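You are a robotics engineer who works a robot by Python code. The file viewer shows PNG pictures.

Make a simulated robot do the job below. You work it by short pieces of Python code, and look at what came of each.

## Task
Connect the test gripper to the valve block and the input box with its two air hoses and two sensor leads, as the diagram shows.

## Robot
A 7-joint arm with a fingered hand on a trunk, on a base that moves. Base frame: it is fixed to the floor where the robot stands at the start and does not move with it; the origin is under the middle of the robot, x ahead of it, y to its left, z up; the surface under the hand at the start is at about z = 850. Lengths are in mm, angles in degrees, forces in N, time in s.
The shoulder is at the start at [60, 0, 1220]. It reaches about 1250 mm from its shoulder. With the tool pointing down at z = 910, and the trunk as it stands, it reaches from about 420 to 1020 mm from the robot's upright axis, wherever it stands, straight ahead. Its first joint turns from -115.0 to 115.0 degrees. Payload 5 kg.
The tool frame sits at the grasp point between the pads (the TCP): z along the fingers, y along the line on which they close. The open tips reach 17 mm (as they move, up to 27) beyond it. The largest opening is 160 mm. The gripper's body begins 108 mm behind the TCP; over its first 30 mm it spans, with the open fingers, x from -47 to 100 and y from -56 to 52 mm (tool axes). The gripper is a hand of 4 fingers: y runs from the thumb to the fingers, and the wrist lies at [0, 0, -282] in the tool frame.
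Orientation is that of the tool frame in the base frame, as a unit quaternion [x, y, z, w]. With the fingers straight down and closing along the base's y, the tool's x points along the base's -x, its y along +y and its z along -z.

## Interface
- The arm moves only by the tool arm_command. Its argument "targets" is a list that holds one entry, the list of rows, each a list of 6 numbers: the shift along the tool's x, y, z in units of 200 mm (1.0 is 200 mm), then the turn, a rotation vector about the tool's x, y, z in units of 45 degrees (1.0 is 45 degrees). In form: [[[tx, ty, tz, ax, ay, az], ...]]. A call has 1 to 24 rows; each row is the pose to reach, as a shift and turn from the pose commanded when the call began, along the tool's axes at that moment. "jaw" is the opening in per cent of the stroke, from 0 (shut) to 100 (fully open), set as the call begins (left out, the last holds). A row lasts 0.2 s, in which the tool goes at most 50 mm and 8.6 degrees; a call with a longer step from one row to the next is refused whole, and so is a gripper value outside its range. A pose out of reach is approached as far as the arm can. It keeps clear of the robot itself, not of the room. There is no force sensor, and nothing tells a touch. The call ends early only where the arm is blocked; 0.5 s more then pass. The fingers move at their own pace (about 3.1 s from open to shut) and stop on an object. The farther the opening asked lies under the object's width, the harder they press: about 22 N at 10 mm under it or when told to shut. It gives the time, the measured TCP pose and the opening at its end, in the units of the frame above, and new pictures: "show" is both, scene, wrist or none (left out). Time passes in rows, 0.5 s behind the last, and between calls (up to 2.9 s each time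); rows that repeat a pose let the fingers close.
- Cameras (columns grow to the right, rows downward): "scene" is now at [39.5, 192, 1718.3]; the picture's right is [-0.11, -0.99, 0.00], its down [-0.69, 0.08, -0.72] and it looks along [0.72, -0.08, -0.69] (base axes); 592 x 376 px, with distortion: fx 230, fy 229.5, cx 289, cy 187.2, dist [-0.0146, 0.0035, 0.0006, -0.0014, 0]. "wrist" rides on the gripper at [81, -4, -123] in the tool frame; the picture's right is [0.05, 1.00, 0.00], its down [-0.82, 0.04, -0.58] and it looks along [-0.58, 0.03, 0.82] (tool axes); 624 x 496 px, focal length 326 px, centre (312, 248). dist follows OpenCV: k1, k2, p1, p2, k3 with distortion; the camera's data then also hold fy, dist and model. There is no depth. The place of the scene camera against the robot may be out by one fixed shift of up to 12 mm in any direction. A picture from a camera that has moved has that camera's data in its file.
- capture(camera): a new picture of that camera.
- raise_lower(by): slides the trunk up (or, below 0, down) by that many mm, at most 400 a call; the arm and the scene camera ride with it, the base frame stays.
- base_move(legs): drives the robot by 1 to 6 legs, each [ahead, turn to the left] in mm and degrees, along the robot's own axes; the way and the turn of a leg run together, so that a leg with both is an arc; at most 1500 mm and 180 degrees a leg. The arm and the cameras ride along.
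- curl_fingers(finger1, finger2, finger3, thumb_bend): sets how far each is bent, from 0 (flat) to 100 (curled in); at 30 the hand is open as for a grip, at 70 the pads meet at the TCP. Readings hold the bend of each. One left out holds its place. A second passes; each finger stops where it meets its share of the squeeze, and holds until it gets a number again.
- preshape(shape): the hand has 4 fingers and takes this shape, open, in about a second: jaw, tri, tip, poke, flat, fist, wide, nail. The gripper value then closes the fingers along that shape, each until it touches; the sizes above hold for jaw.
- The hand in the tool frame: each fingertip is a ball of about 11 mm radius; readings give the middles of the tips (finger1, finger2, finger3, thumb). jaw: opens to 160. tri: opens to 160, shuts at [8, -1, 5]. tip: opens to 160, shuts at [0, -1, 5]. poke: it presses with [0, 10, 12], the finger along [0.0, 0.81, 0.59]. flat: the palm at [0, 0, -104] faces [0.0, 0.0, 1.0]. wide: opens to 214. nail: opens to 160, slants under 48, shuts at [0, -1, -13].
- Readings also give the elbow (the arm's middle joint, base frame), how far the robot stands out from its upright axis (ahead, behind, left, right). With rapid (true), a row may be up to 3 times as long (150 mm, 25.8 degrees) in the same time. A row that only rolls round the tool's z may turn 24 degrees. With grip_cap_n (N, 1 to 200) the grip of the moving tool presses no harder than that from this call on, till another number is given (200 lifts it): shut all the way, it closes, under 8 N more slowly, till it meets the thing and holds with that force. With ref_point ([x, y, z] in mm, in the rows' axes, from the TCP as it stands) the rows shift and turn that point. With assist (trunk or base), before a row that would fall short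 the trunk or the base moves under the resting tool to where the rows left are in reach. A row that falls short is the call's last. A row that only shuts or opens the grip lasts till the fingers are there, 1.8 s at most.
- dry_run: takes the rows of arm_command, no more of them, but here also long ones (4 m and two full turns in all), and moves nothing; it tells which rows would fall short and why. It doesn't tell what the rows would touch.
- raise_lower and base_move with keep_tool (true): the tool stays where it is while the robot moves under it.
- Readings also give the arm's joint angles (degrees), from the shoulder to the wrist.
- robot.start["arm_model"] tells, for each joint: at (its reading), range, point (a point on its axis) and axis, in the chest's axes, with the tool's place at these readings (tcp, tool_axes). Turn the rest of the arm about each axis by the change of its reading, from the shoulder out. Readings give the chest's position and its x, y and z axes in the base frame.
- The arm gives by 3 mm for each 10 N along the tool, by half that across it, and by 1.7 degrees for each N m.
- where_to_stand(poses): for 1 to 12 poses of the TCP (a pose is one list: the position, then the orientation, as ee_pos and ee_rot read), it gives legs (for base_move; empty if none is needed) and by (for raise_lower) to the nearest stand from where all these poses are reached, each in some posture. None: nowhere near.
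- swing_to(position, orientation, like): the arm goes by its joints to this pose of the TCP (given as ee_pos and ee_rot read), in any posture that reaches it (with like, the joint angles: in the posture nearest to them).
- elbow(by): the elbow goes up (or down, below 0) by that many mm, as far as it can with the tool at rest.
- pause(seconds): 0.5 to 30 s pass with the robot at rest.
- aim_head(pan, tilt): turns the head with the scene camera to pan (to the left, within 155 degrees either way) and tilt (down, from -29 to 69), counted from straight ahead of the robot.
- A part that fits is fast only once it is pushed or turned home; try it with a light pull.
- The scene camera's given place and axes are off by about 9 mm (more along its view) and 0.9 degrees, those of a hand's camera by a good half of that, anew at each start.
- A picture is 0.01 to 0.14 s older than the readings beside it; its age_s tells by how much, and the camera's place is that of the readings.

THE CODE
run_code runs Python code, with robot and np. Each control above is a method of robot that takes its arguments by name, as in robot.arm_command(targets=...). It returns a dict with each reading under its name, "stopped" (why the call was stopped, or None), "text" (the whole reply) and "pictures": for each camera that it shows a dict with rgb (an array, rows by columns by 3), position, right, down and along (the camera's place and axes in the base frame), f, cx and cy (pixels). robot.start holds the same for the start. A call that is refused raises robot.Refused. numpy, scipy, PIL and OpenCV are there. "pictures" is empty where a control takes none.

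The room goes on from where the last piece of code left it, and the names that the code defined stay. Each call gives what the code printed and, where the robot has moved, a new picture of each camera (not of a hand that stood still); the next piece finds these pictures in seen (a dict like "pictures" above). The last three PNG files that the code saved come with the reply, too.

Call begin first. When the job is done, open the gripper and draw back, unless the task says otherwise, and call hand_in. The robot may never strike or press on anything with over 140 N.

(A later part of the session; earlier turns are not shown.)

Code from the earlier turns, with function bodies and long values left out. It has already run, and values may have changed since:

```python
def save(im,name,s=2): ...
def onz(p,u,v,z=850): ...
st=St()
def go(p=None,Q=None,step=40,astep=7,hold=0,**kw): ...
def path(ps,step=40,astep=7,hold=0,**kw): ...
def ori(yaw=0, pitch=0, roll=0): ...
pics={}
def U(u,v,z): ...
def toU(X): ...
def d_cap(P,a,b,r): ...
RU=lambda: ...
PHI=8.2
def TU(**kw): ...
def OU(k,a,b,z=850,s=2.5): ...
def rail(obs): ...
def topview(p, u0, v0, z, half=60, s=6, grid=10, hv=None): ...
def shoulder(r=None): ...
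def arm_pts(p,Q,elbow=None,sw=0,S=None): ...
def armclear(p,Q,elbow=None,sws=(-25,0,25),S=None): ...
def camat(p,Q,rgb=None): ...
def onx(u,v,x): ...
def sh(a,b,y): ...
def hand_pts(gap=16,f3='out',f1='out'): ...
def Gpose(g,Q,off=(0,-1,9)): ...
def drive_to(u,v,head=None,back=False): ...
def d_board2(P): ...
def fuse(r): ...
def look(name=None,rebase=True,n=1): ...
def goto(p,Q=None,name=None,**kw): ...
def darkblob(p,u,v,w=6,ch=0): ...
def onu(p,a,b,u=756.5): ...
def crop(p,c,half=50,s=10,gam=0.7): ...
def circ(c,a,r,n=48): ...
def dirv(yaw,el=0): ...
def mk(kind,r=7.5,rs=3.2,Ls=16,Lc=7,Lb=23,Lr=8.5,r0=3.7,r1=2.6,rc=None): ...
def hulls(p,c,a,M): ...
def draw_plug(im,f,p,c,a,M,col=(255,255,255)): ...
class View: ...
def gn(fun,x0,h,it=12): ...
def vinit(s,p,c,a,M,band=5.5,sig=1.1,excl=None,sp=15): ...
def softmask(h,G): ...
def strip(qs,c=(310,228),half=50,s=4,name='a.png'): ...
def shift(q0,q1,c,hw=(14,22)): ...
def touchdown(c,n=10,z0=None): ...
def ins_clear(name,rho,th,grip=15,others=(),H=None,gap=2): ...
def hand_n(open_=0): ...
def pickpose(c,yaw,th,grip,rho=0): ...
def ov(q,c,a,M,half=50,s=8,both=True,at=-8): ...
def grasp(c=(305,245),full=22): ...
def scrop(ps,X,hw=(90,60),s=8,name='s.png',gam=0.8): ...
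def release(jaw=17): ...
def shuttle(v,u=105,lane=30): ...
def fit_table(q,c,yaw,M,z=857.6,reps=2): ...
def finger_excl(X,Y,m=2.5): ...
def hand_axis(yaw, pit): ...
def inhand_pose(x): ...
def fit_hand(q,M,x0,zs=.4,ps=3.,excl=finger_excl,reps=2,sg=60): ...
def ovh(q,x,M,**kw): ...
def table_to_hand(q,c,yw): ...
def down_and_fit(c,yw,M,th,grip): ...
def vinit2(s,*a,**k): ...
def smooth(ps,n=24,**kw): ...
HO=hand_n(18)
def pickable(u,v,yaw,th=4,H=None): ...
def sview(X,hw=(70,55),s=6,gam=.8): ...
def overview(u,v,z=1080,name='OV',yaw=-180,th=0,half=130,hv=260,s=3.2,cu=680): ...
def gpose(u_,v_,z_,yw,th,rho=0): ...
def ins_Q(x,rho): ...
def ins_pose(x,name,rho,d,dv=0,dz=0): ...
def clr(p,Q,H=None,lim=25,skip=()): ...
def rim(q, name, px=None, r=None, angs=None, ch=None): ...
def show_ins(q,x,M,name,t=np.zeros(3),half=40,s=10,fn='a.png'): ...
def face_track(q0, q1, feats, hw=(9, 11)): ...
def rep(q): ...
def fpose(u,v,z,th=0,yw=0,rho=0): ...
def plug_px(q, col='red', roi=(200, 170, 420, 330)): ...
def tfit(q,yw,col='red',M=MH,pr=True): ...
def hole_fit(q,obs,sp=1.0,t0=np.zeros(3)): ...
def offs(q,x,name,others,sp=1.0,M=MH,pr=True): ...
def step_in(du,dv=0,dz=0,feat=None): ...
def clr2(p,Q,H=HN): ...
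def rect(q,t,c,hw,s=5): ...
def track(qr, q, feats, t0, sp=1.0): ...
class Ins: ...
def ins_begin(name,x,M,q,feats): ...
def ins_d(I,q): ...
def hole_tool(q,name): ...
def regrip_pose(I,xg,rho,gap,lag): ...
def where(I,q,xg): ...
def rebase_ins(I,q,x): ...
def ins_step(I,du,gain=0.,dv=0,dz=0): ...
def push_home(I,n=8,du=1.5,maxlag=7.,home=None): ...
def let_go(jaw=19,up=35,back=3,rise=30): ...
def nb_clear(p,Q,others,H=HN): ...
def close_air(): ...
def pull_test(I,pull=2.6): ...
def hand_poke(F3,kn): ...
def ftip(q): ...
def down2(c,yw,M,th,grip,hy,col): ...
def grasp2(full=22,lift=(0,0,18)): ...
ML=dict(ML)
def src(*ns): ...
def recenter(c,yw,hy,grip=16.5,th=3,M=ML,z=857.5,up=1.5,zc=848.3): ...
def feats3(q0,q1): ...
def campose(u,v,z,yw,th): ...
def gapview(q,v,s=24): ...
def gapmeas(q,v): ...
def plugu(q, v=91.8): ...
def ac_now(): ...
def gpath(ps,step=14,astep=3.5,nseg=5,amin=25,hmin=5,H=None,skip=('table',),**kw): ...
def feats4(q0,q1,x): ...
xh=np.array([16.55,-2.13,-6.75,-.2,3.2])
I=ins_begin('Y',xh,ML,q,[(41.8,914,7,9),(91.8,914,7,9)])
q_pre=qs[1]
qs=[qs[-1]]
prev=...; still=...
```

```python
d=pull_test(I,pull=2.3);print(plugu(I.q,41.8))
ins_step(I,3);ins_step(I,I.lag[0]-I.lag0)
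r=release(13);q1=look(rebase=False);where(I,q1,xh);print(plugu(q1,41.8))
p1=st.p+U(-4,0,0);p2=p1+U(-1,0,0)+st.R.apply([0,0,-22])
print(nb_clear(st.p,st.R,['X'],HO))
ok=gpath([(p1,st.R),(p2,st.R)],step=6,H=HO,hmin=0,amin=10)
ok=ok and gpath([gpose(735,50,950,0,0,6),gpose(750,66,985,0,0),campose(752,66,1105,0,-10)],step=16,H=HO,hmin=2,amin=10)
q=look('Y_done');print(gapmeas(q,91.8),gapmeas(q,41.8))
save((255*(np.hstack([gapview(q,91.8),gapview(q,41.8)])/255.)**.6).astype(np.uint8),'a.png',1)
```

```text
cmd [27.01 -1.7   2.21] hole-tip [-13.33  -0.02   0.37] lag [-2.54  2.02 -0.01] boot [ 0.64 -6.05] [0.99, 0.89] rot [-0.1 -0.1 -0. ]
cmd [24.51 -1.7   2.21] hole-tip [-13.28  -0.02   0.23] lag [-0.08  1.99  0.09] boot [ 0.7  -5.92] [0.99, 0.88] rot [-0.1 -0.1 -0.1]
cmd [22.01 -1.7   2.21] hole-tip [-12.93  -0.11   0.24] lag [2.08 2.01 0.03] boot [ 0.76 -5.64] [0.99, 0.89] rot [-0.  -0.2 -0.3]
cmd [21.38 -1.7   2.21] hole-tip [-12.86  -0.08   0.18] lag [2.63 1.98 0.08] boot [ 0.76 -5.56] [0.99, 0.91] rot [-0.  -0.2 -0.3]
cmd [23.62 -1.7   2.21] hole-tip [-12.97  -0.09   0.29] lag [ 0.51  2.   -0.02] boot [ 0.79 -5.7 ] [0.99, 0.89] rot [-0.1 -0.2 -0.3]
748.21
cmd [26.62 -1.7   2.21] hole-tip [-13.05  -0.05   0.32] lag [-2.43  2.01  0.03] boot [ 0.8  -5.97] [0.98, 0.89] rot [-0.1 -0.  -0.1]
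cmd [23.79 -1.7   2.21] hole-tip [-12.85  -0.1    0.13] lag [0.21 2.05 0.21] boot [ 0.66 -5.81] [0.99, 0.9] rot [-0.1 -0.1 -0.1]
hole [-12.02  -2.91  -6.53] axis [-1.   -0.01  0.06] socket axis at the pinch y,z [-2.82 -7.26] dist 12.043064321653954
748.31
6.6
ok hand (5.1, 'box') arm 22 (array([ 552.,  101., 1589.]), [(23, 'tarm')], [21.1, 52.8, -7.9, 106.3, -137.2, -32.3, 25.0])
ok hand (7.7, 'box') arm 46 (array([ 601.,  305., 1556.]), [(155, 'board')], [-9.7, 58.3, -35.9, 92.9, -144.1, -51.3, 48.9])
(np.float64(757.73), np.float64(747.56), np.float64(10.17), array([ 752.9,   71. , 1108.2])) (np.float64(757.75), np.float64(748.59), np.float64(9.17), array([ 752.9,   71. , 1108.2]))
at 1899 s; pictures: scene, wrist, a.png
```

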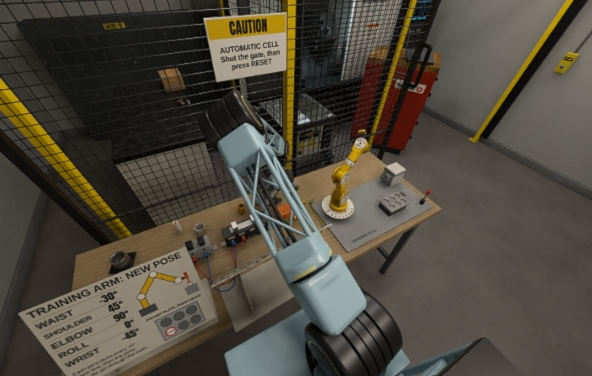

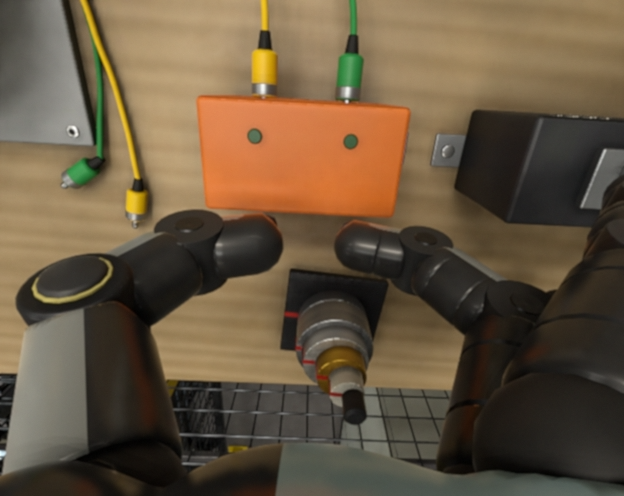

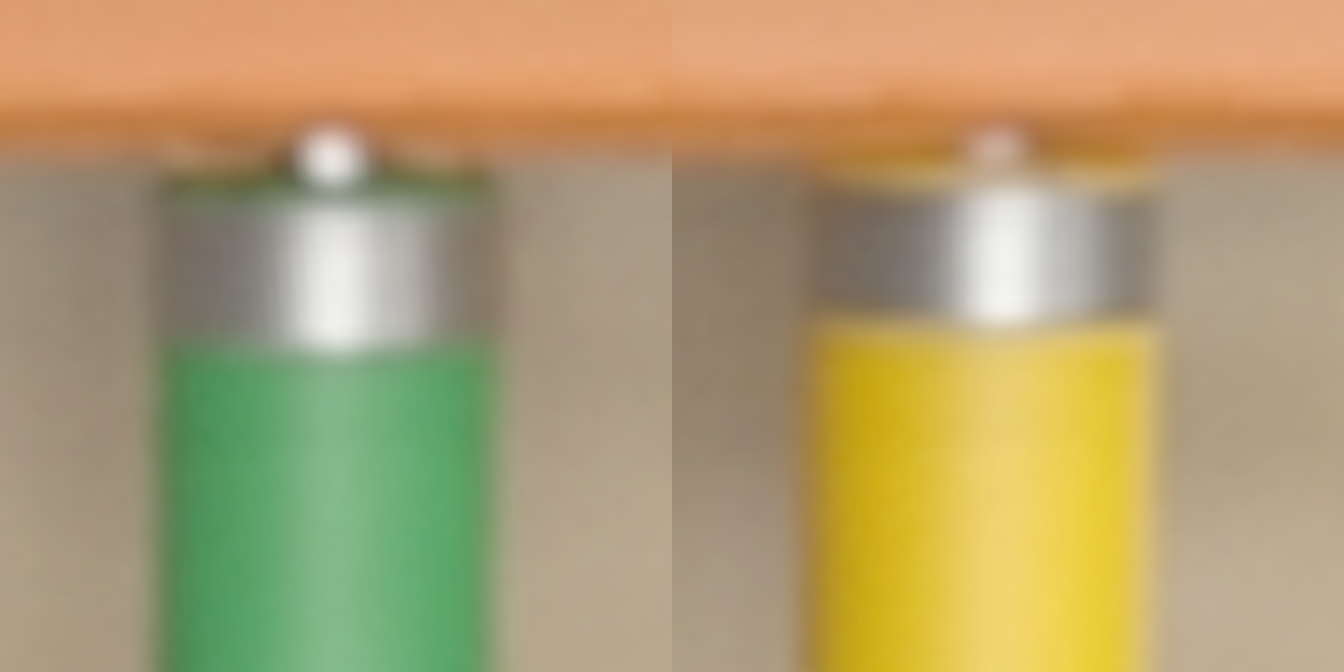

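```python
ok=gpath([campose(770,-40,1120,0,-5)],step=20,H=HO,hmin=8,jaw=17.5,grip_cap_n=200);q=look('two')
save(topview(q,800,-40,856,110,4,grid=20,hv=130),'a.png',1)
cb=onz(q,*plug_px(q,'yellow',(150,130,500,330)),857.6) if 0 else None
```

```text
ok hand (42.5, 'grip') arm 141 (array([ 611.,  231., 1546.]), [(140, 'tarm')], [0.2, 59.4, -35.8, 85.3, -143.1, -52.7, 42.3])
at 1901 s; pictures: scene, wrist, a.png
```

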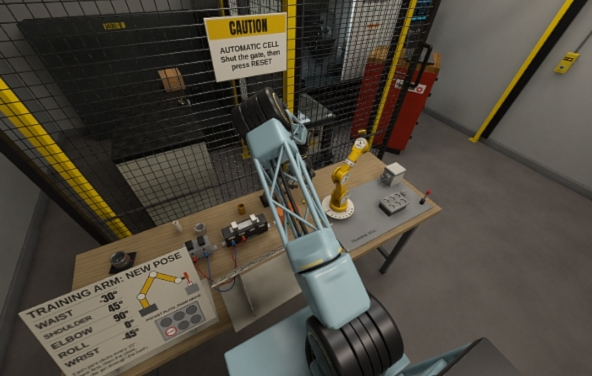

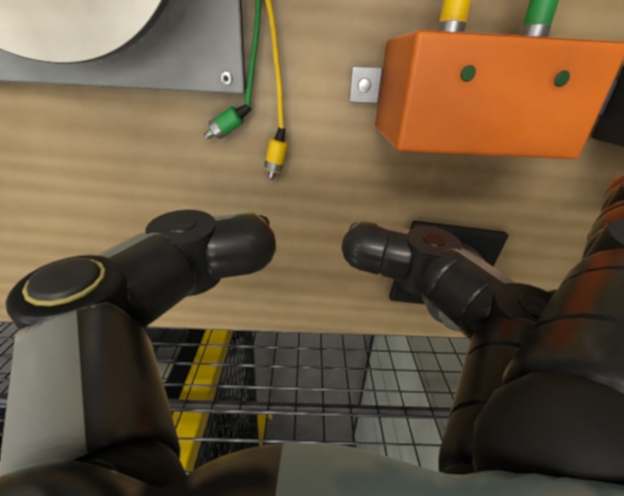

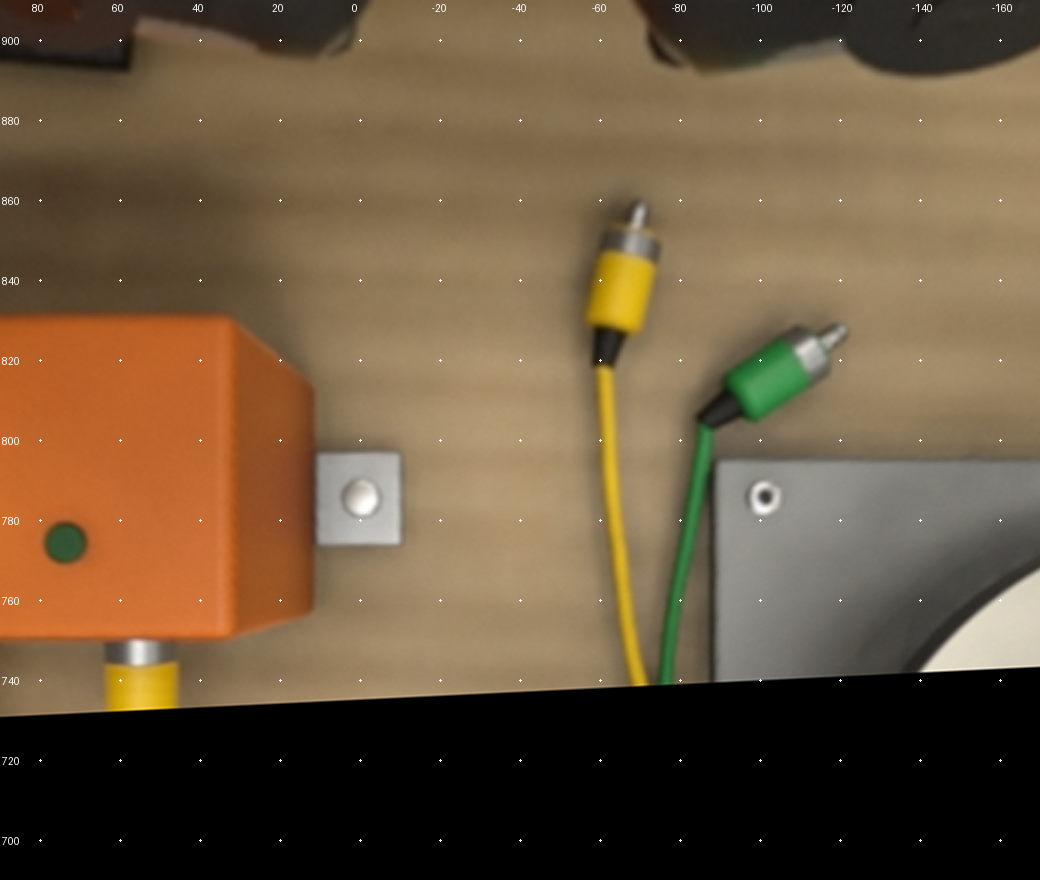

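```python
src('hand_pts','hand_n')
cY,ywY=fit_table(q,U(851,-68,857.6),-11,ML,reps=3);cG,ywG=fit_table(q,U(823,-113,857.6),-56,ML,reps=3);print(toU(cY),ywY,toU(cG),ywG)
robot.preshape(shape='tip');r=go(jaw=14,hold=10,grip_cap_n=200);print(r['width'],r['fingertips'],r['bend'] if 'bend' in r else '');q=look()
```

```text
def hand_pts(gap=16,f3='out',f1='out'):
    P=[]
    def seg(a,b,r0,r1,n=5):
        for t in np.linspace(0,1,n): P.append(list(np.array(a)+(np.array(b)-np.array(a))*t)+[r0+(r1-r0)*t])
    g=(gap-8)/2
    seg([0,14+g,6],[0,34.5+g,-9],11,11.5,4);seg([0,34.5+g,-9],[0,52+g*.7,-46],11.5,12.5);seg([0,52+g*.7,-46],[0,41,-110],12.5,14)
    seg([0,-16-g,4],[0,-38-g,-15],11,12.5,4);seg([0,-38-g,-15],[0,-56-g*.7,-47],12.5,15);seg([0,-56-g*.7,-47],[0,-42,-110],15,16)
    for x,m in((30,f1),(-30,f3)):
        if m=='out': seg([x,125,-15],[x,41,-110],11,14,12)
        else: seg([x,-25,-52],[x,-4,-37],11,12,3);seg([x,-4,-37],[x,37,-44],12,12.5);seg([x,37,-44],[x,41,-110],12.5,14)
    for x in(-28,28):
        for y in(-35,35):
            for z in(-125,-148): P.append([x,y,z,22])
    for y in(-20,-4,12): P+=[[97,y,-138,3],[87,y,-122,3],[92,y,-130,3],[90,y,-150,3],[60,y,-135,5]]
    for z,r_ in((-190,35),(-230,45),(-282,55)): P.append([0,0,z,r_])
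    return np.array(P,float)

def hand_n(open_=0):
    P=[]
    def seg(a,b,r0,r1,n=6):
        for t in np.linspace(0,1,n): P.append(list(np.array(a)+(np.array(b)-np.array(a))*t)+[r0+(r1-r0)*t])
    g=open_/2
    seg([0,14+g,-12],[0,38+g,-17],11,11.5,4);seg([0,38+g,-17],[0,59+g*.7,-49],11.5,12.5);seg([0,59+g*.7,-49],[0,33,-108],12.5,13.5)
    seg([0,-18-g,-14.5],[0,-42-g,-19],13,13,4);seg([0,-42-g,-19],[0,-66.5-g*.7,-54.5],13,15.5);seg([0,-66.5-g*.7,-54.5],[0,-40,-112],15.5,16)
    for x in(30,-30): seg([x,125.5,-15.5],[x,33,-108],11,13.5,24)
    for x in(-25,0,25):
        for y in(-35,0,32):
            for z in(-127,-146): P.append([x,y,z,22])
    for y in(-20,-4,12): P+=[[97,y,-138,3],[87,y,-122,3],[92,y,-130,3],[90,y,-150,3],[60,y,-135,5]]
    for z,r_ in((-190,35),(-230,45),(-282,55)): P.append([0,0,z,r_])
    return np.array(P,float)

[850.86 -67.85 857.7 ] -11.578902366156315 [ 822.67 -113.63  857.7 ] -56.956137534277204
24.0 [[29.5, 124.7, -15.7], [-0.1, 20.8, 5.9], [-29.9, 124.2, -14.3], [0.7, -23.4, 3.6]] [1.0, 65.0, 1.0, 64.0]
at 1908 s; pictures: scene, wrist
```

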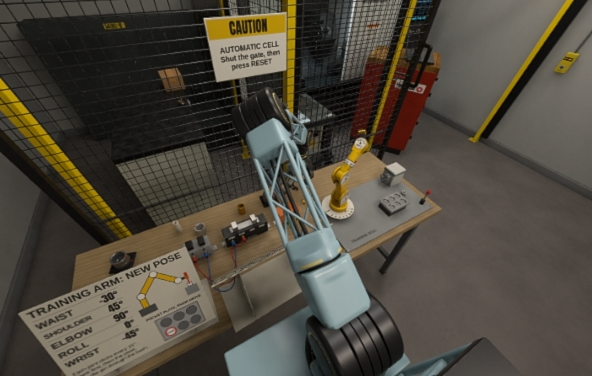

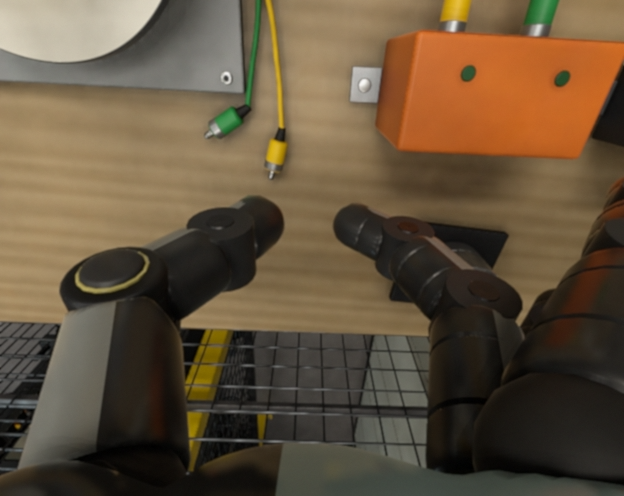

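```python
HT=hand_pts(gap=22);TOFF=np.array([0,-1.3,9.5])
def tpose(g,yw,th=0):
    Q=ori(PHI+yw,th);return np.array(g)-Q.apply(TOFF),Q
def plug_clear(p,Q,c,yw,H):
    P=RU().apply(Q.apply(H[:,:3])+p);c=toU(c);a=toU(dirv(yw))
    return round(min((d_cap(P,c-a*20,c-a*4,8.2)-H[:,3]).min(),(d_cap(P,c-a*34,c+a*7,3)-H[:,3]).min()),1)
def plate_clear(p,Q,H):
    P=RU().apply(Q.apply(H[:,:3])+p);d=np.linalg.norm(np.maximum(np.c_[P[:,0]-795,P[:,1]+89,P[:,2]-856],0),axis=1);return round((d-H[:,3]).min(),1)
for grip in(12,):
  for hy in(-5,-12,-18,-24):
    for th in(0,-8):
        p,Q=tpose(cY-dirv(ywY)*grip,hy,th);print(grip,hy,th,clr(p,Q,HT,lim=20),plug_clear(p,Q,cG,ywG,HT),plate_clear(p,Q,HT),armclear(p,Q)[1])
for yw in(-15,-25,-35,-45):
    out=[]
    for (u_,v_) in((860,-70),(875,-70),(875,-90),(890,-90)):
        p,Q=gpose(u_,v_,857.6,yw,3);out.append((round(pickable(u_,v_,yw)),plug_clear(p,Q,cG,ywG,HO)))
    print(yw,out)
```

```text
12 -5 0 {'box': -10.5, 'table': 0.2} 5.2 31.9 (63, 'tarm')
12 -5 -8 {'box': -2.1, 'table': 0.2} 6.5 32.6 (83, 'tarm')
12 -12 0 {'box': 0.1, 'table': 0.2} 2.9 28.9 (63, 'tarm')
12 -12 -8 {'box': 10.2, 'table': 0.2} 3.9 30.0 (80, 'tarm')
12 -18 0 {'box': 8.5, 'table': 0.2} 1.4 26.1 (63, 'tarm')
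12 -18 -8 {'box': 19.5, 'table': 0.2} 2.2 27.6 (78, 'tarm')
12 -24 0 {'box': 17.0, 'table': 0.2} -0.0 23.4 (63, 'tarm')
12 -24 -8 {'table': 0.2} 0.6 24.9 (75, 'tarm')
-15 [(18, np.float64(6.7)), (19, np.float64(20.7)), (39, np.float64(23.7)), (38, np.float64(38.1))]
-25 [(28, np.float64(0.0)), (20, np.float64(13.4)), (36, np.float64(16.7)), (30, np.float64(29.9))]
-35 [(21, np.float64(-6.4)), (15, np.float64(6.4)), (35, np.float64(8.6)), (33, np.float64(21.7))]
-45 [(24, np.float64(-9.1)), (23, np.float64(1.2)), (42, np.float64(1.4)), (44, np.float64(14.4))]
at 1908 s; pictures: none, as the robot has not moved
```

```python
def tip_down(c,yw,hy,th,grip=12,zc=868.2):
    p,Q=tpose(c-dirv(yw)*grip,hy,th)
    if not gpath([(np.r_[p[:2],max(st.p[2],p[2]+60)],Q),(p+[0,0,30],Q)],step=15,H=HT,hmin=3): return None
    q=look();c,yw=fit_table(q,c,yw,ML,reps=2);p,Q=tpose(c-dirv(yw)*grip,hy,th)
    go(p+[0,0,12],Q,step=6);q=look(rebase=False);c,yw=fit_table(q,c,yw,ML,reps=1);p,Q=tpose(c-dirv(yw)*grip,hy,th)
    d=p-q['ee'][0];d[2]=0;go(st.p+d);go(np.r_[st.p[:2],zc+2+st.p[2]-q['ee'][0][2]],step=4)
    for i in range(3):
        q=look(rebase=False);e=q['ee'][0][2]-zc
        if e<.5: break
        go(st.p+[0,0,-min(e,1.5)])
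    c,yw=fit_table(q,c,yw,ML,reps=1);print(toU(c),yw,table_to_hand(q,c,yw),toU(q['ee'][0]),toU(st.p));return c,yw,q
cY,ywY,q=tip_down(cY,ywY,-12,-6);save(crop(q,(305,222),70,6,gam=.6)[0],'a.png',1)
```

```text
ok hand (11.1, 'box') arm 99 (array([ 639.,  202., 1476.]), [(100, 'tarm')], [3.3, 68.8, -35.5, 79.6, -137.4, -51.5, 50.6])
[850.84 -67.23 857.7 ] -11.038510042886593 [11.5  -0.96 11.9   1.12 -5.88] [840.97 -64.26 869.53] [841.85 -64.79 866.4 ]
at 1918 s; pictures: scene, wrist, a.png
```

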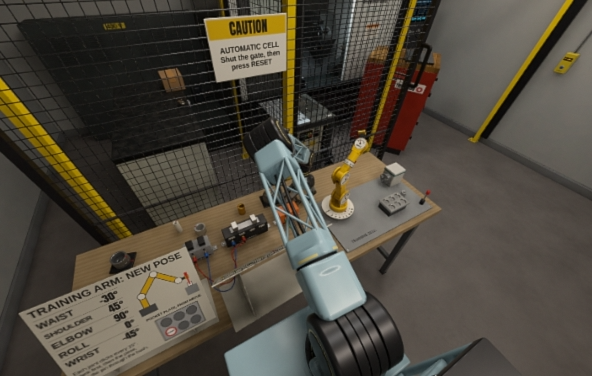

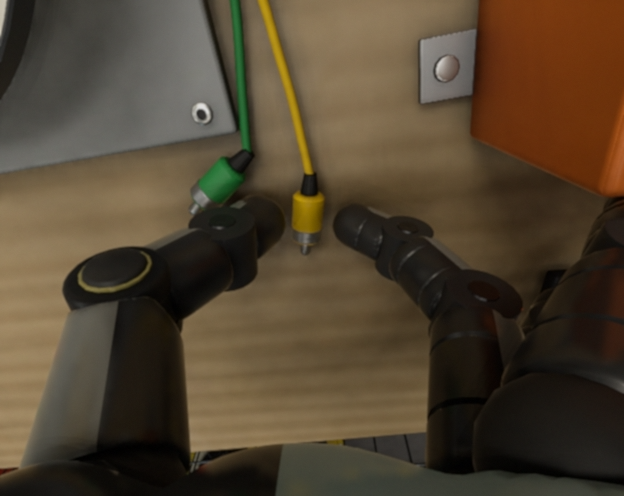

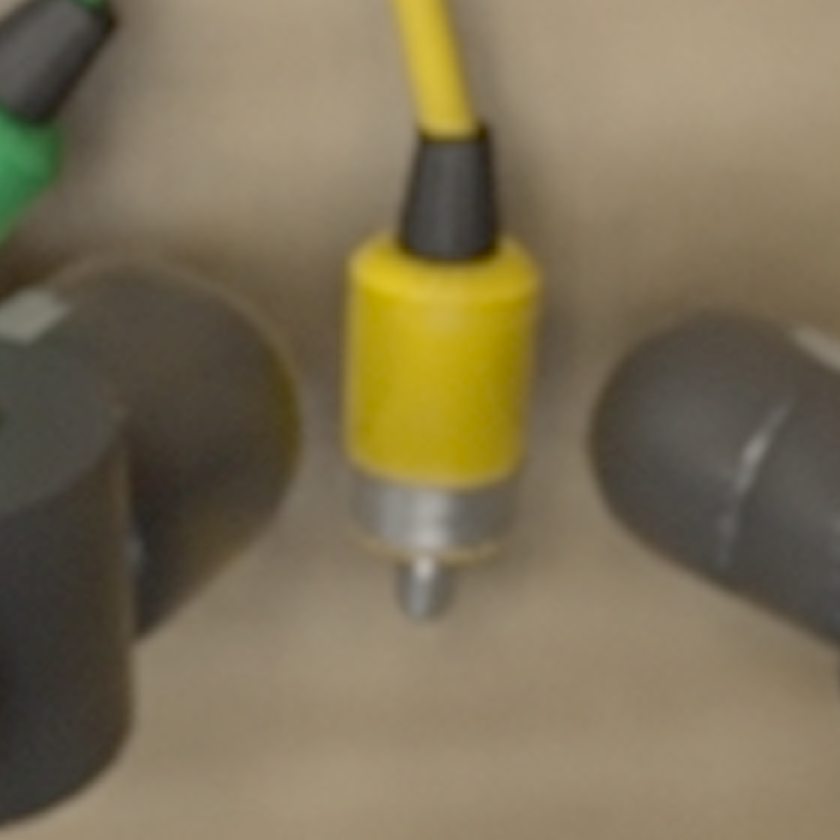

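```python
go(st.p+[0,0,1.5]);r=go(jaw=0,grip_cap_n=4,hold=10);print(r['width'],r['fingertips']);q0=look(rebase=False)
Q=ori(PHI-18,-3)
p1=st.p+U(8,-2,1.5);go(p1,step=3);q1=look(rebase=False);print(shift(q0,q1,(308,200),(8,8)))
path([(p1+U(42,-18,0),Q)],step=4,astep=1);q2=look(rebase=False);print(shift(q0,q2,(308,200),(8,8)),toU(q2['ee'][0]))
strip([q0,q1,q2],c=(305,205),half=70,s=4)
```

```text
7.1 [[29.8, 104.2, -0.7], [-0.3, 13.1, 7.0], [-30.0, 105.0, -1.3], [0.8, -18.3, 4.5]]
[ 1.1  -0.14]
[ 0.91 -0.04] [889.91 -83.32 869.31]
at 1926 s; pictures: scene, wrist, a.png
```

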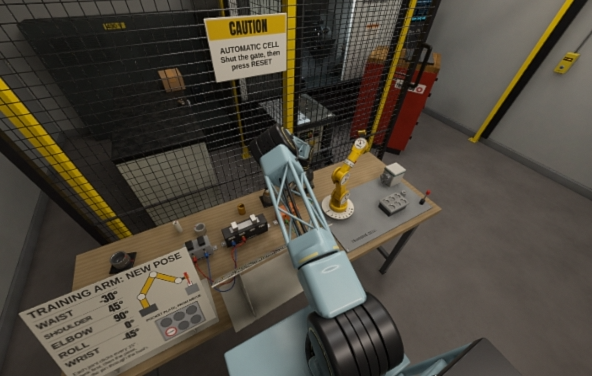

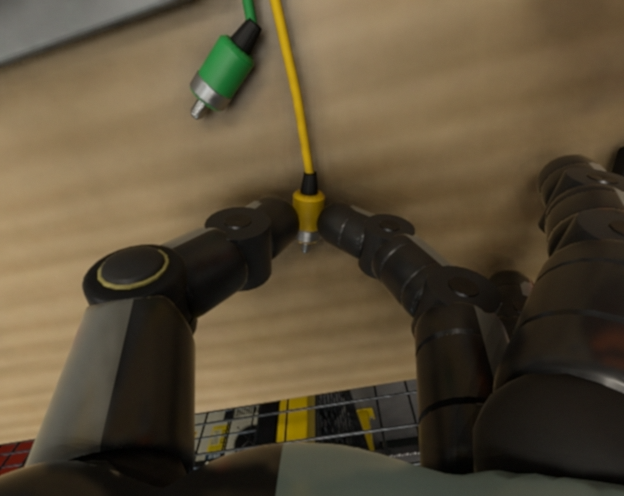

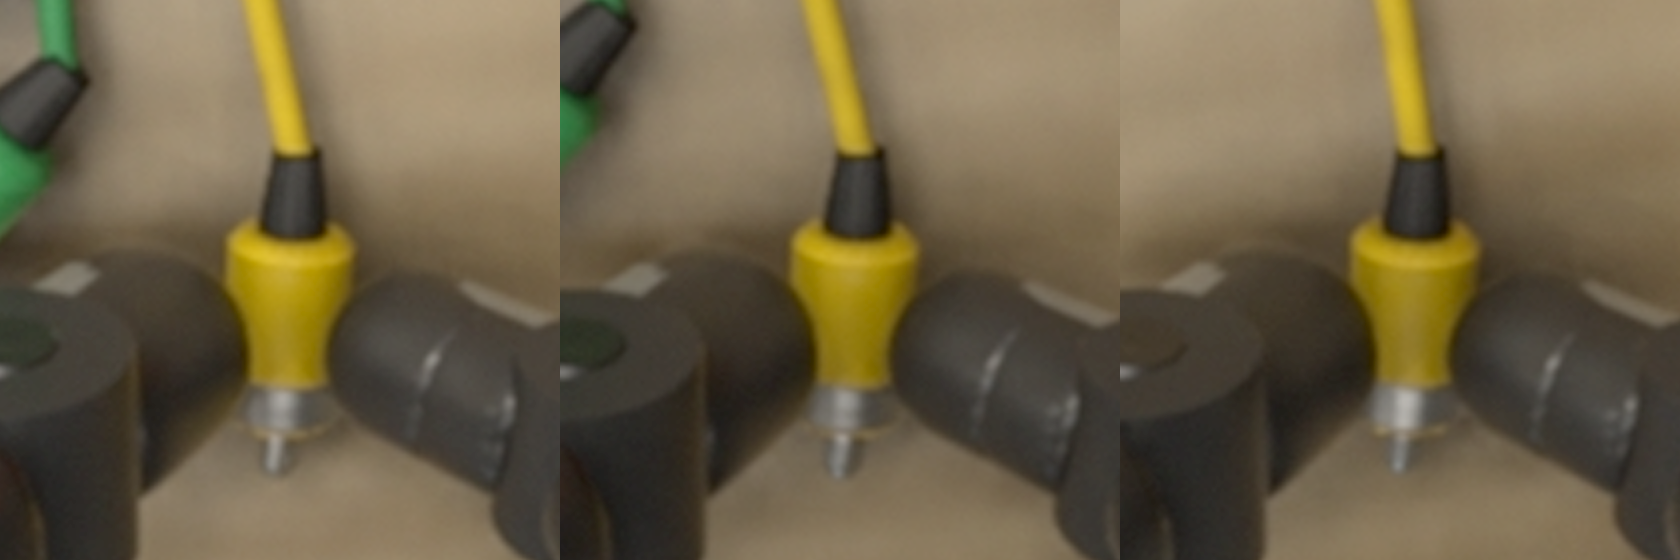

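```python
go(st.p+[0,0,-1.5]);r=go(jaw=14,grip_cap_n=8,hold=8);q0=look(rebase=False);robot.pause(seconds=1.5);q1=look(rebase=False)
go(st.p+[0,0,50],step=10);q=look('two2')
cY,ywY=fit_table(q1,U(901,-87,857.6),-18,ML,reps=3);print(toU(cY),ywY);cY,ywY=fit_table(q,cY,ywY,ML,reps=3);print(toU(cY),ywY)
save(topview(q,860,-80,856,80,5,grid=20,hv=100),'a.png',1)
```

```text
[900.93 -82.86 857.7 ] -21.00555864442702
[901.52 -82.01 857.7 ] -18.840067638466103
at 1935 s; pictures: scene, wrist, a.png
```

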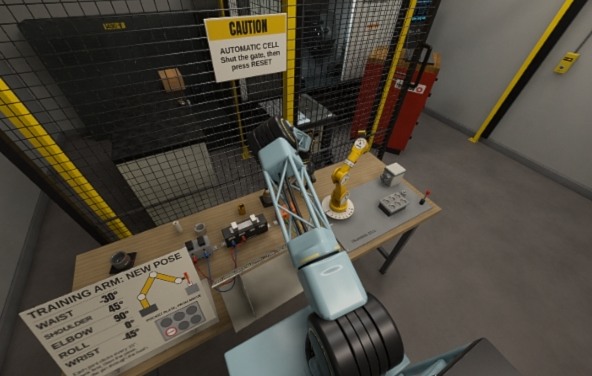

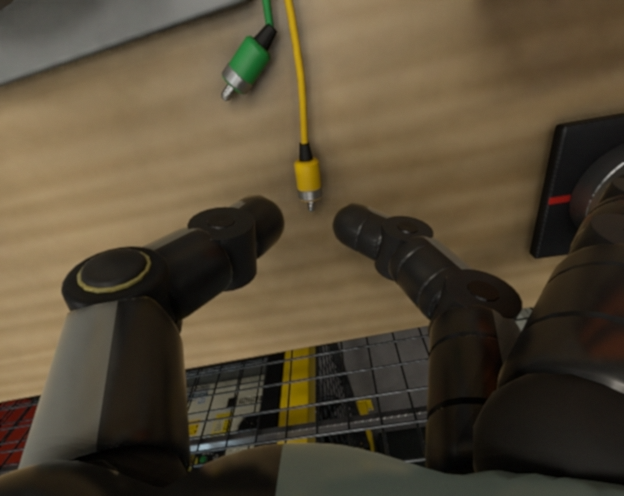

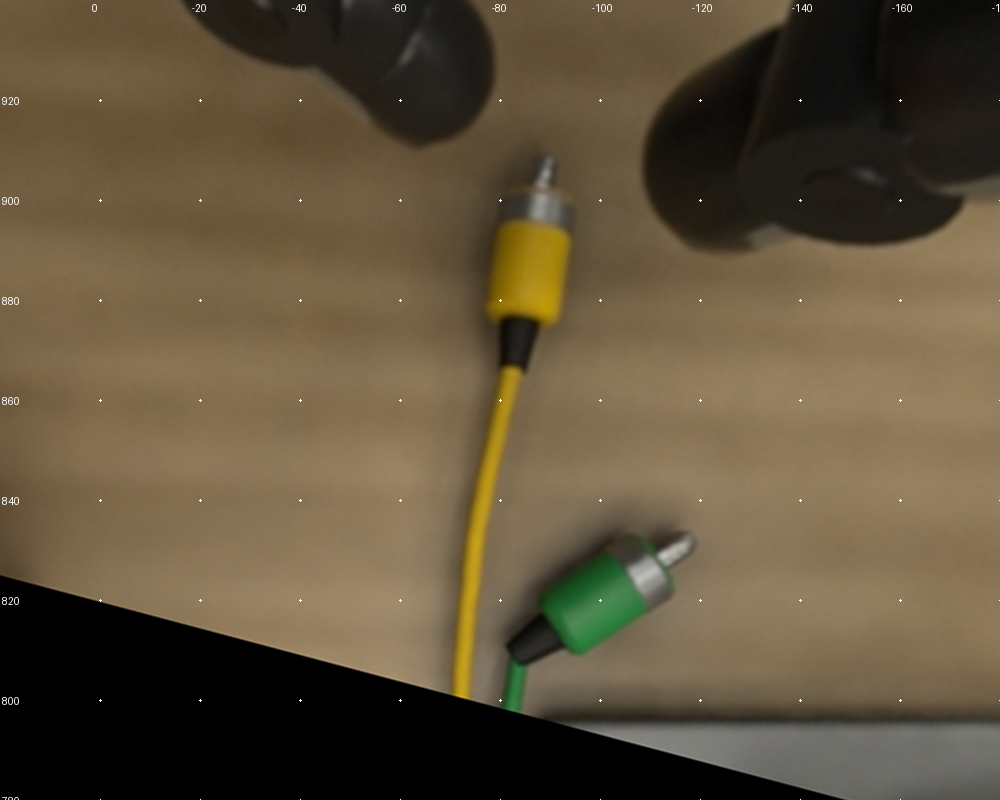

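```python
cY,ywY=fit_table(q,U(901,-88,857.6),-13,ML,reps=3);print(toU(cY),ywY)
cG,ywG=fit_table(q,U(827,-111,857.6),-57,ML,reps=3);print(toU(cG),ywG)
p,Q=pickpose(cY,ywY,3,17);print(clr(p,Q,HO),plug_clear(p,Q,cG,ywG,HO),armclear(p,Q))
go(st.p+[0,0,30]);robot.preshape(shape='nail');r=go(jaw=17.5,hold=10,grip_cap_n=200);print(r['width'],r['fingertips'])
if gpath([(p+[0,0,60],Q)],H=HO):
    x,q=down2(cY,ywY,ML,3,17.2,ywY,'yellow');print(ac_now())
    save(ovh(q,x,ML,half=45,s=7),'a.png',1)
```

```text
[899.2  -87.68 857.7 ] -9.036604480824545
[ 827.38 -110.71  857.7 ] -57.21360163557326
{'table': -0.0} 30.1 [(79, 'tarm'), (64, 'tarm'), (35, 'tarm')]
30.3 [[30.4, 124.2, -14.8], [-0.3, 25.0, -12.1], [-29.6, 124.8, -14.6], [0.9, -26.2, -13.8]]
ok hand (39.5, 'stack') arm 98 (array([ 629.,  184., 1487.]), [(98, 'tarm')], [6.0, 67.1, -32.4, 79.1, -134.0, -44.3, 44.3])
corr [ 0.15  0.04 -1.49] [898.68 -87.9  857.7 ] -9.123743456562668
   852.5 853.1 [-0.02 -0.06] [ -0.3  25.  -12.1   0.9 -26.2 -13.8]
   851.5 850.5 [-0.78  2.1 ] [ -0.3  25.  -12.1   0.9 -26.2 -13.8]
   850.5 849.8 [-0.    1.43] [ -0.3  25.  -12.1   0.9 -26.2 -13.8]
   849.5 849.8 [0.   0.02] [ -0.3  25.  -12.1   0.9 -26.2 -13.8]
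   848.5 849.2 [1.98 2.05] [ -0.3  25.  -12.1  -0.1 -26.  -13.1]
   847.5 848.6 [-2.1   0.69] [  0.1  23.7 -11.9   0.  -26.8 -13.6]
   846.5 848.8 [ 0.53 -0.15] [  0.1  23.7 -11.9   0.  -26.8 -13.6]
   845.5 848.9 [-0.24 -0.33] [  0.1  23.7 -11.9   0.4 -25.8 -13.4]
before closing [16.54 -1.47 -8.8   0.21  2.8 ] [883.27 -83.28 848.92] [882.57 -83.79 845.52]
(array([ 645.,  172., 1440.]), [(82, 'tarm')], [7.0, 72.4, -31.2, 76.2, -131.5, -42.1, 43.2])
at 1955 s; pictures: scene, wrist, a.png
```

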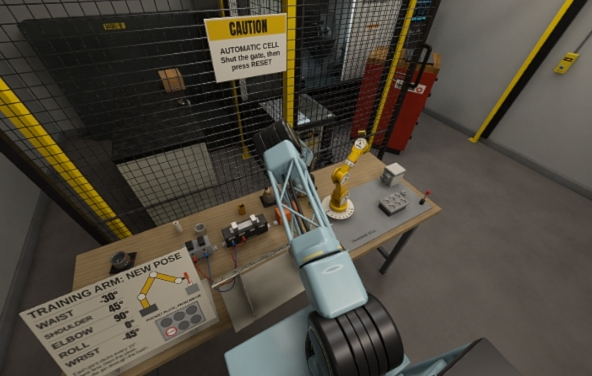

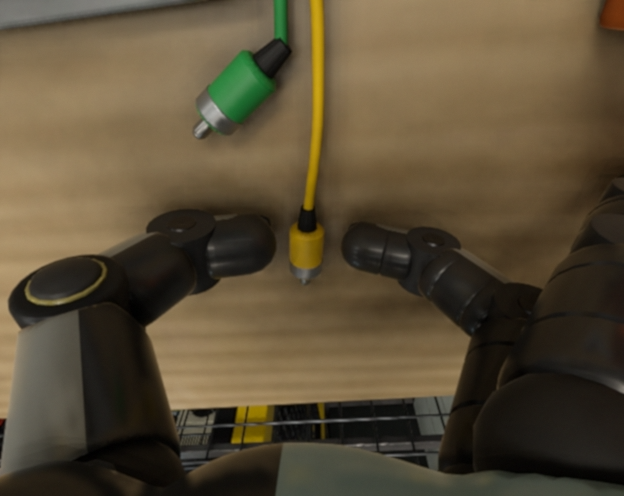

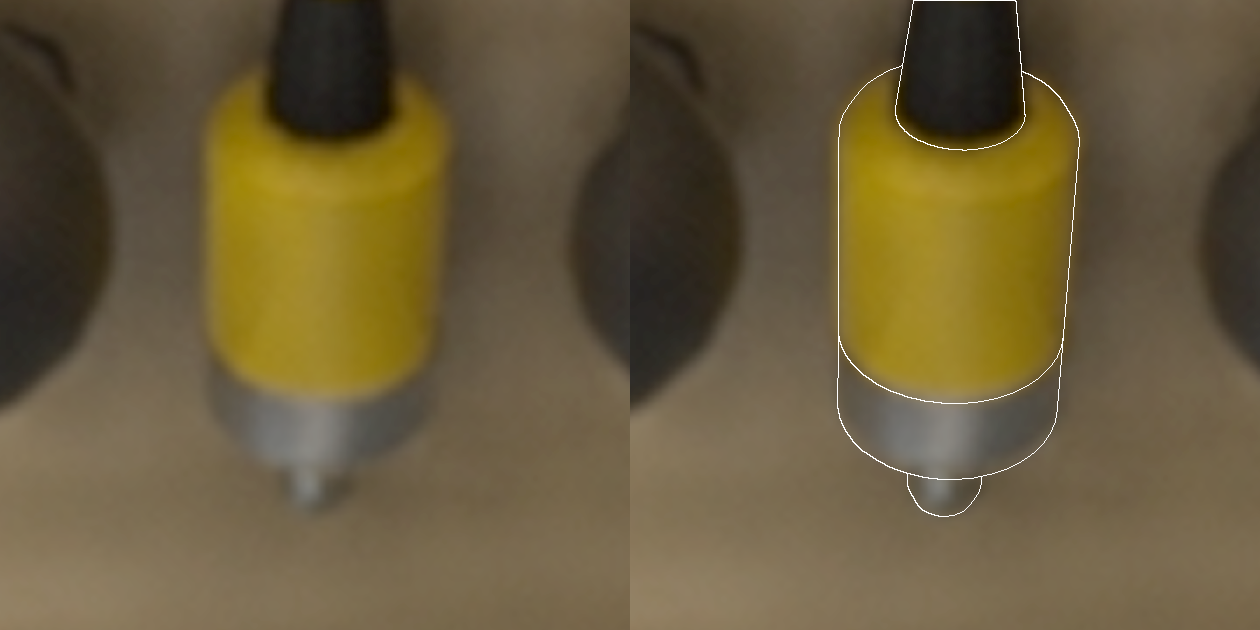

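```python
c=q['ee'][1].apply(inhand_pose(x)[0])+q['ee'][0]
go(st.p+[0,0,2.0])
c,yw,x,q=recenter(c,ywY,ywY,grip=17.8,z=857.6,up=2,zc=847.0)
if 16.4<x[0]<18.6:
    qs=grasp2(lift=(0,0,18));x1=fit_hand(qs[3],ML,[x[0],-1.5,x[2],0,x[4]],zs=.25,ps=2);print(x1,feats4(qs[0],qs[3],x));save(ovh(qs[3],x1,ML,half=45,s=7),'b.png',1)
```

```text
corr [-1.08  0.51  0.  ] {'table': -0.1}
[899.21 -87.6  857.6 ] -9.3 [17.86 -2.08 -8.78 -0.35  3.15] [882.39 -82.71 848.84] [881.49 -83.28 847.  ]
8.5 [[30.6, 116.8, -7.0], [0.4, 13.1, -12.5], [-29.7, 111.9, -3.7], [-1.0, -19.6, -14.1]]
7.6 [[29.8, 114.6, -6.6], [-0.1, 12.2, -12.4], [-30.1, 108.6, -3.1], [-0.8, -18.9, -13.6]]
6.8 [[30.0, 96.8, 4.2], [-0.1, 12.2, -12.4], [-29.5, 96.4, 3.7], [0.3, -18.3, -13.8]]
[1.0, 74.0, 0.0, 58.0] [[29.8, 123.8, -14.7], [-0.1, 12.2, -12.4], [-31.0, 126.3, -17.0], [0.3, -18.3, -13.8]]
[18.35 -2.69 -8.75 -0.11  4.33] [[-1.19, 2.1], [-0.96, 1.92], [-0.59, 1.87]]
at 1972 s; pictures: scene, wrist, a.png, b.png
```

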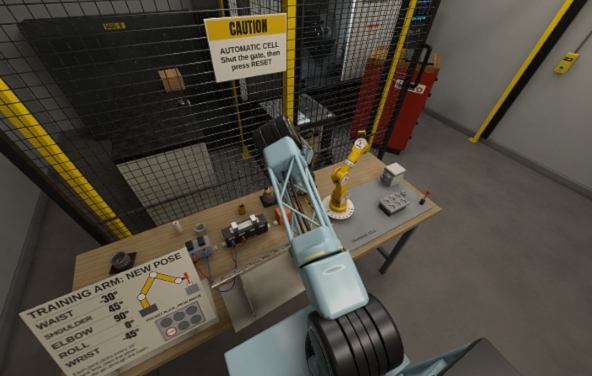

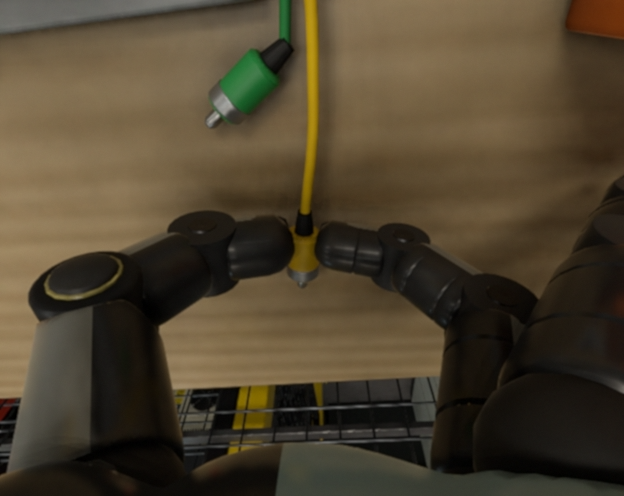

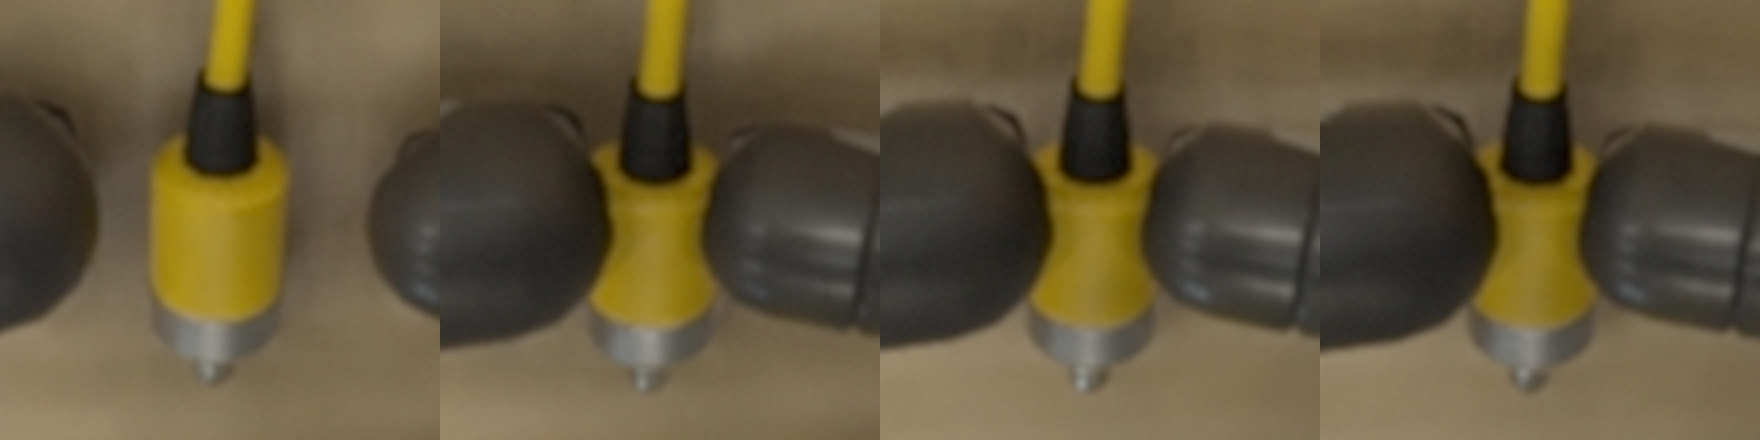

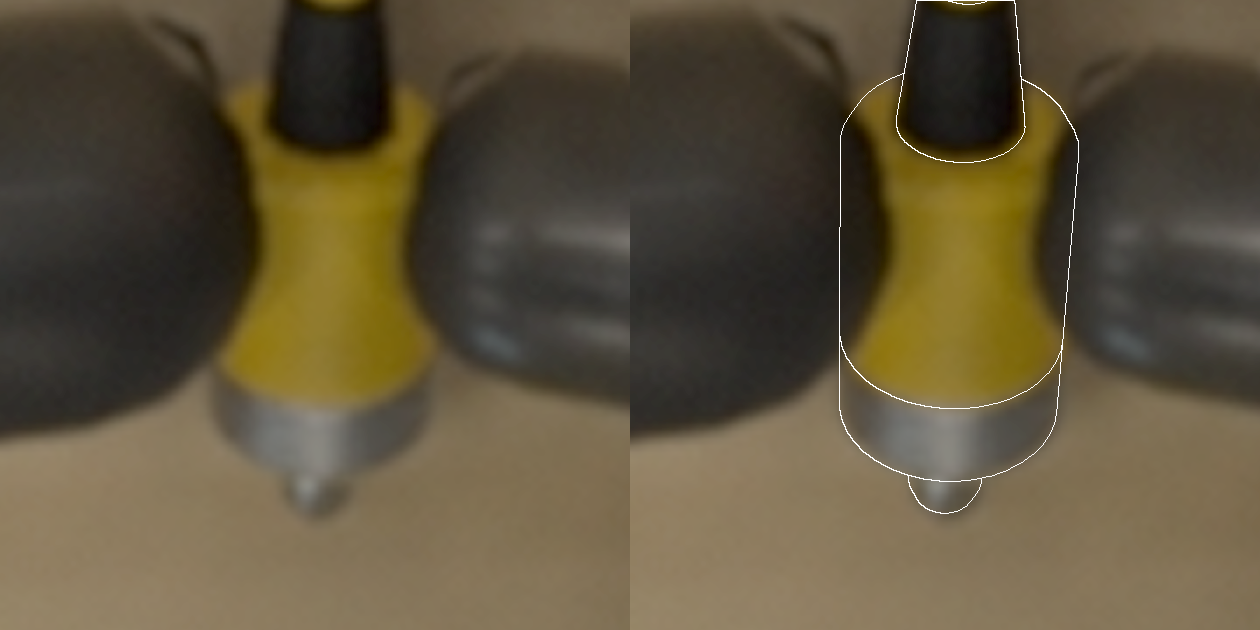

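```python
xh=np.array([18.3,-2.65,-9.0,-.1,3.2]);pics['yHeld']=qs[3]
for rho in (38,40,42,44):
    p,Q=ins_pose(xh,'JAW',rho,-1.);print(rho,clr2(p,Q),nb_clear(p,Q,['SHUT']),clr(p,Q),armclear(p,Q))
ok=gpath([gpose(875,-80,950,-9,8),gpose(850,-50,1060,-5,18)],step=16);q1=look()
ok=ok and gpath([gpose(810,42,1120,0,20)],step=16);q2=look();s2=sview(U(740,40,950),(45,40),8)
print(feats4(pics['yHeld'],q2,xh));save(np.hstack([q1['rgb'],q2['rgb']]),'a.png',1.3);save(s2,'b.png',1)
```

```text
38 {'pinch': np.float64(4.2), 'rest': np.float64(2.7), 'at': [-30.0, 117.0, -24.0], 'table': np.float64(10.6), 'board': np.float64(41.3)} 18.8 {'grip': 2.7, 'table': 10.6} [(128, 'board'), (128, 'board'), (124, 'tarm')]
40 {'pinch': np.float64(4.2), 'rest': np.float64(5.4), 'at': [-30.0, 117.0, -24.0], 'table': np.float64(9.4), 'board': np.float64(39.6)} 20.0 {'grip': 4.2, 'table': 9.4} [(124, 'board'), (124, 'board'), (116, 'tarm')]
42 {'pinch': np.float64(4.2), 'rest': np.float64(8.1), 'at': [-30.0, 121.0, -20.0], 'table': np.float64(8.1), 'board': np.float64(37.8)} 21.1 {'grip': 4.2, 'table': 8.1} [(121, 'board'), (121, 'board'), (108, 'tarm')]
44 {'pinch': np.float64(4.2), 'rest': np.float64(10.9), 'at': [-30.0, 105.0, -36.0], 'table': np.float64(6.8), 'board': np.float64(36.0)} 22.2 {'grip': 4.2, 'table': 6.8} [(117, 'board'), (117, 'board'), (100, 'tarm')]
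ok hand (28.9, 'stack') arm 83 (array([ 537.,  184., 1650.]), [(104, 'tarm')], [7.9, 45.1, -24.7, 101.7, -126.0, -28.5, 25.1])
ok hand (51.8, 'tarm') arm 115 (array([ 465.,  228., 1721.]), [(199, 'tarm')], [2.1, 32.8, -23.4, 114.0, -127.5, -24.6, 23.7])
[[-0.0, -0.35], [-0.51, 0.1], [-0.27, -0.03]]
at 1981 s; pictures: scene, wrist, a.png, b.png
```

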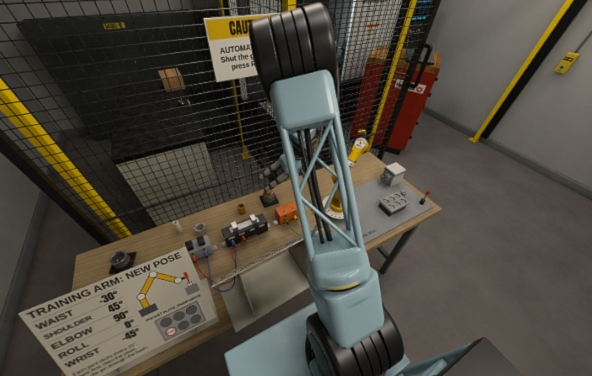

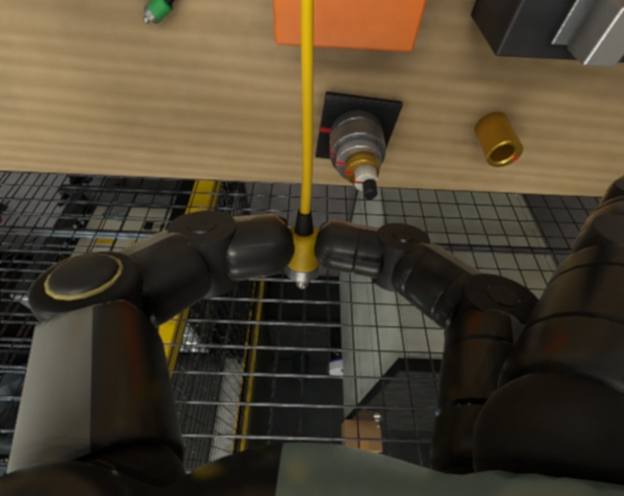

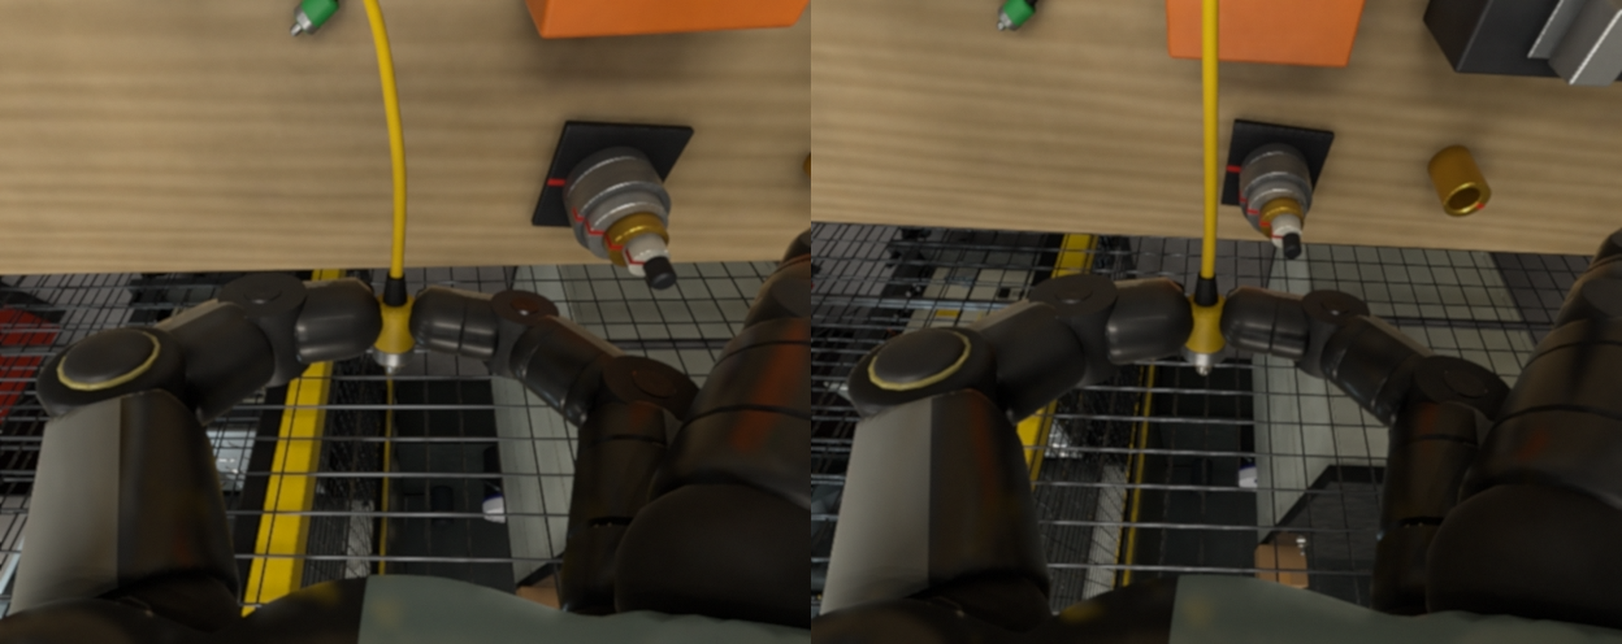

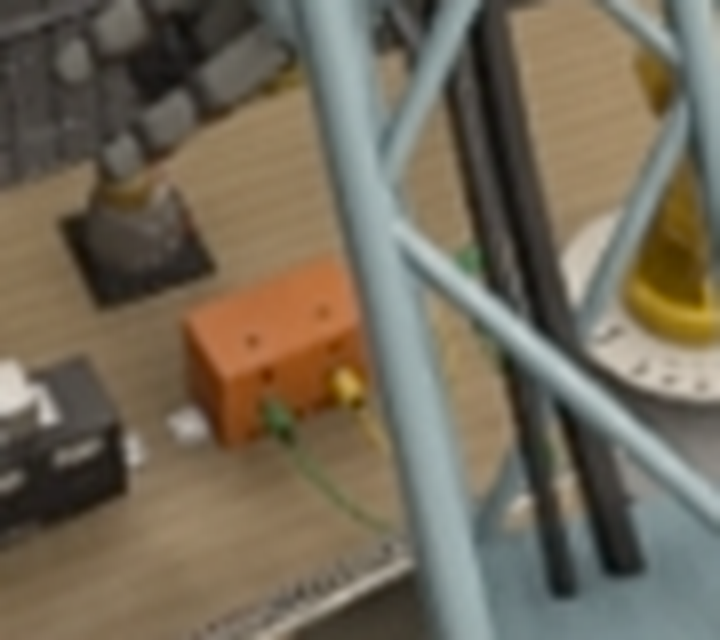

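```python
ok=gpath([gpose(775,150,1090,0,16)],step=16);q1=look();s1=sview(U(720,130,930),(50,40),8)
ok=ok and gpath([gpose(725,240,1000,0,8,15)],step=16);q2=look();s2=sview(U(720,130,930),(50,40),8)
print(feats4(pics['yHeld'],q2,xh));save(np.hstack([s1,s2]),'b.png',1)
```

```text
ok hand (116.6, 'tarm') arm 208 (array([ 459.,  289., 1724.]), [(224, 'board')], [-9.8, 32.3, -25.1, 121.3, -127.1, -20.1, 30.9])
ok hand (35.9, 'grip') arm 177 (array([ 513.,  251., 1682.]), [(178, 'board')], [-0.9, 39.6, -11.5, 122.6, -116.8, -25.7, 23.9])
[[-0.01, -0.68], [-0.46, -0.07], [1.11, -0.5]]
at 1988 s; pictures: scene, wrist, b.png
```

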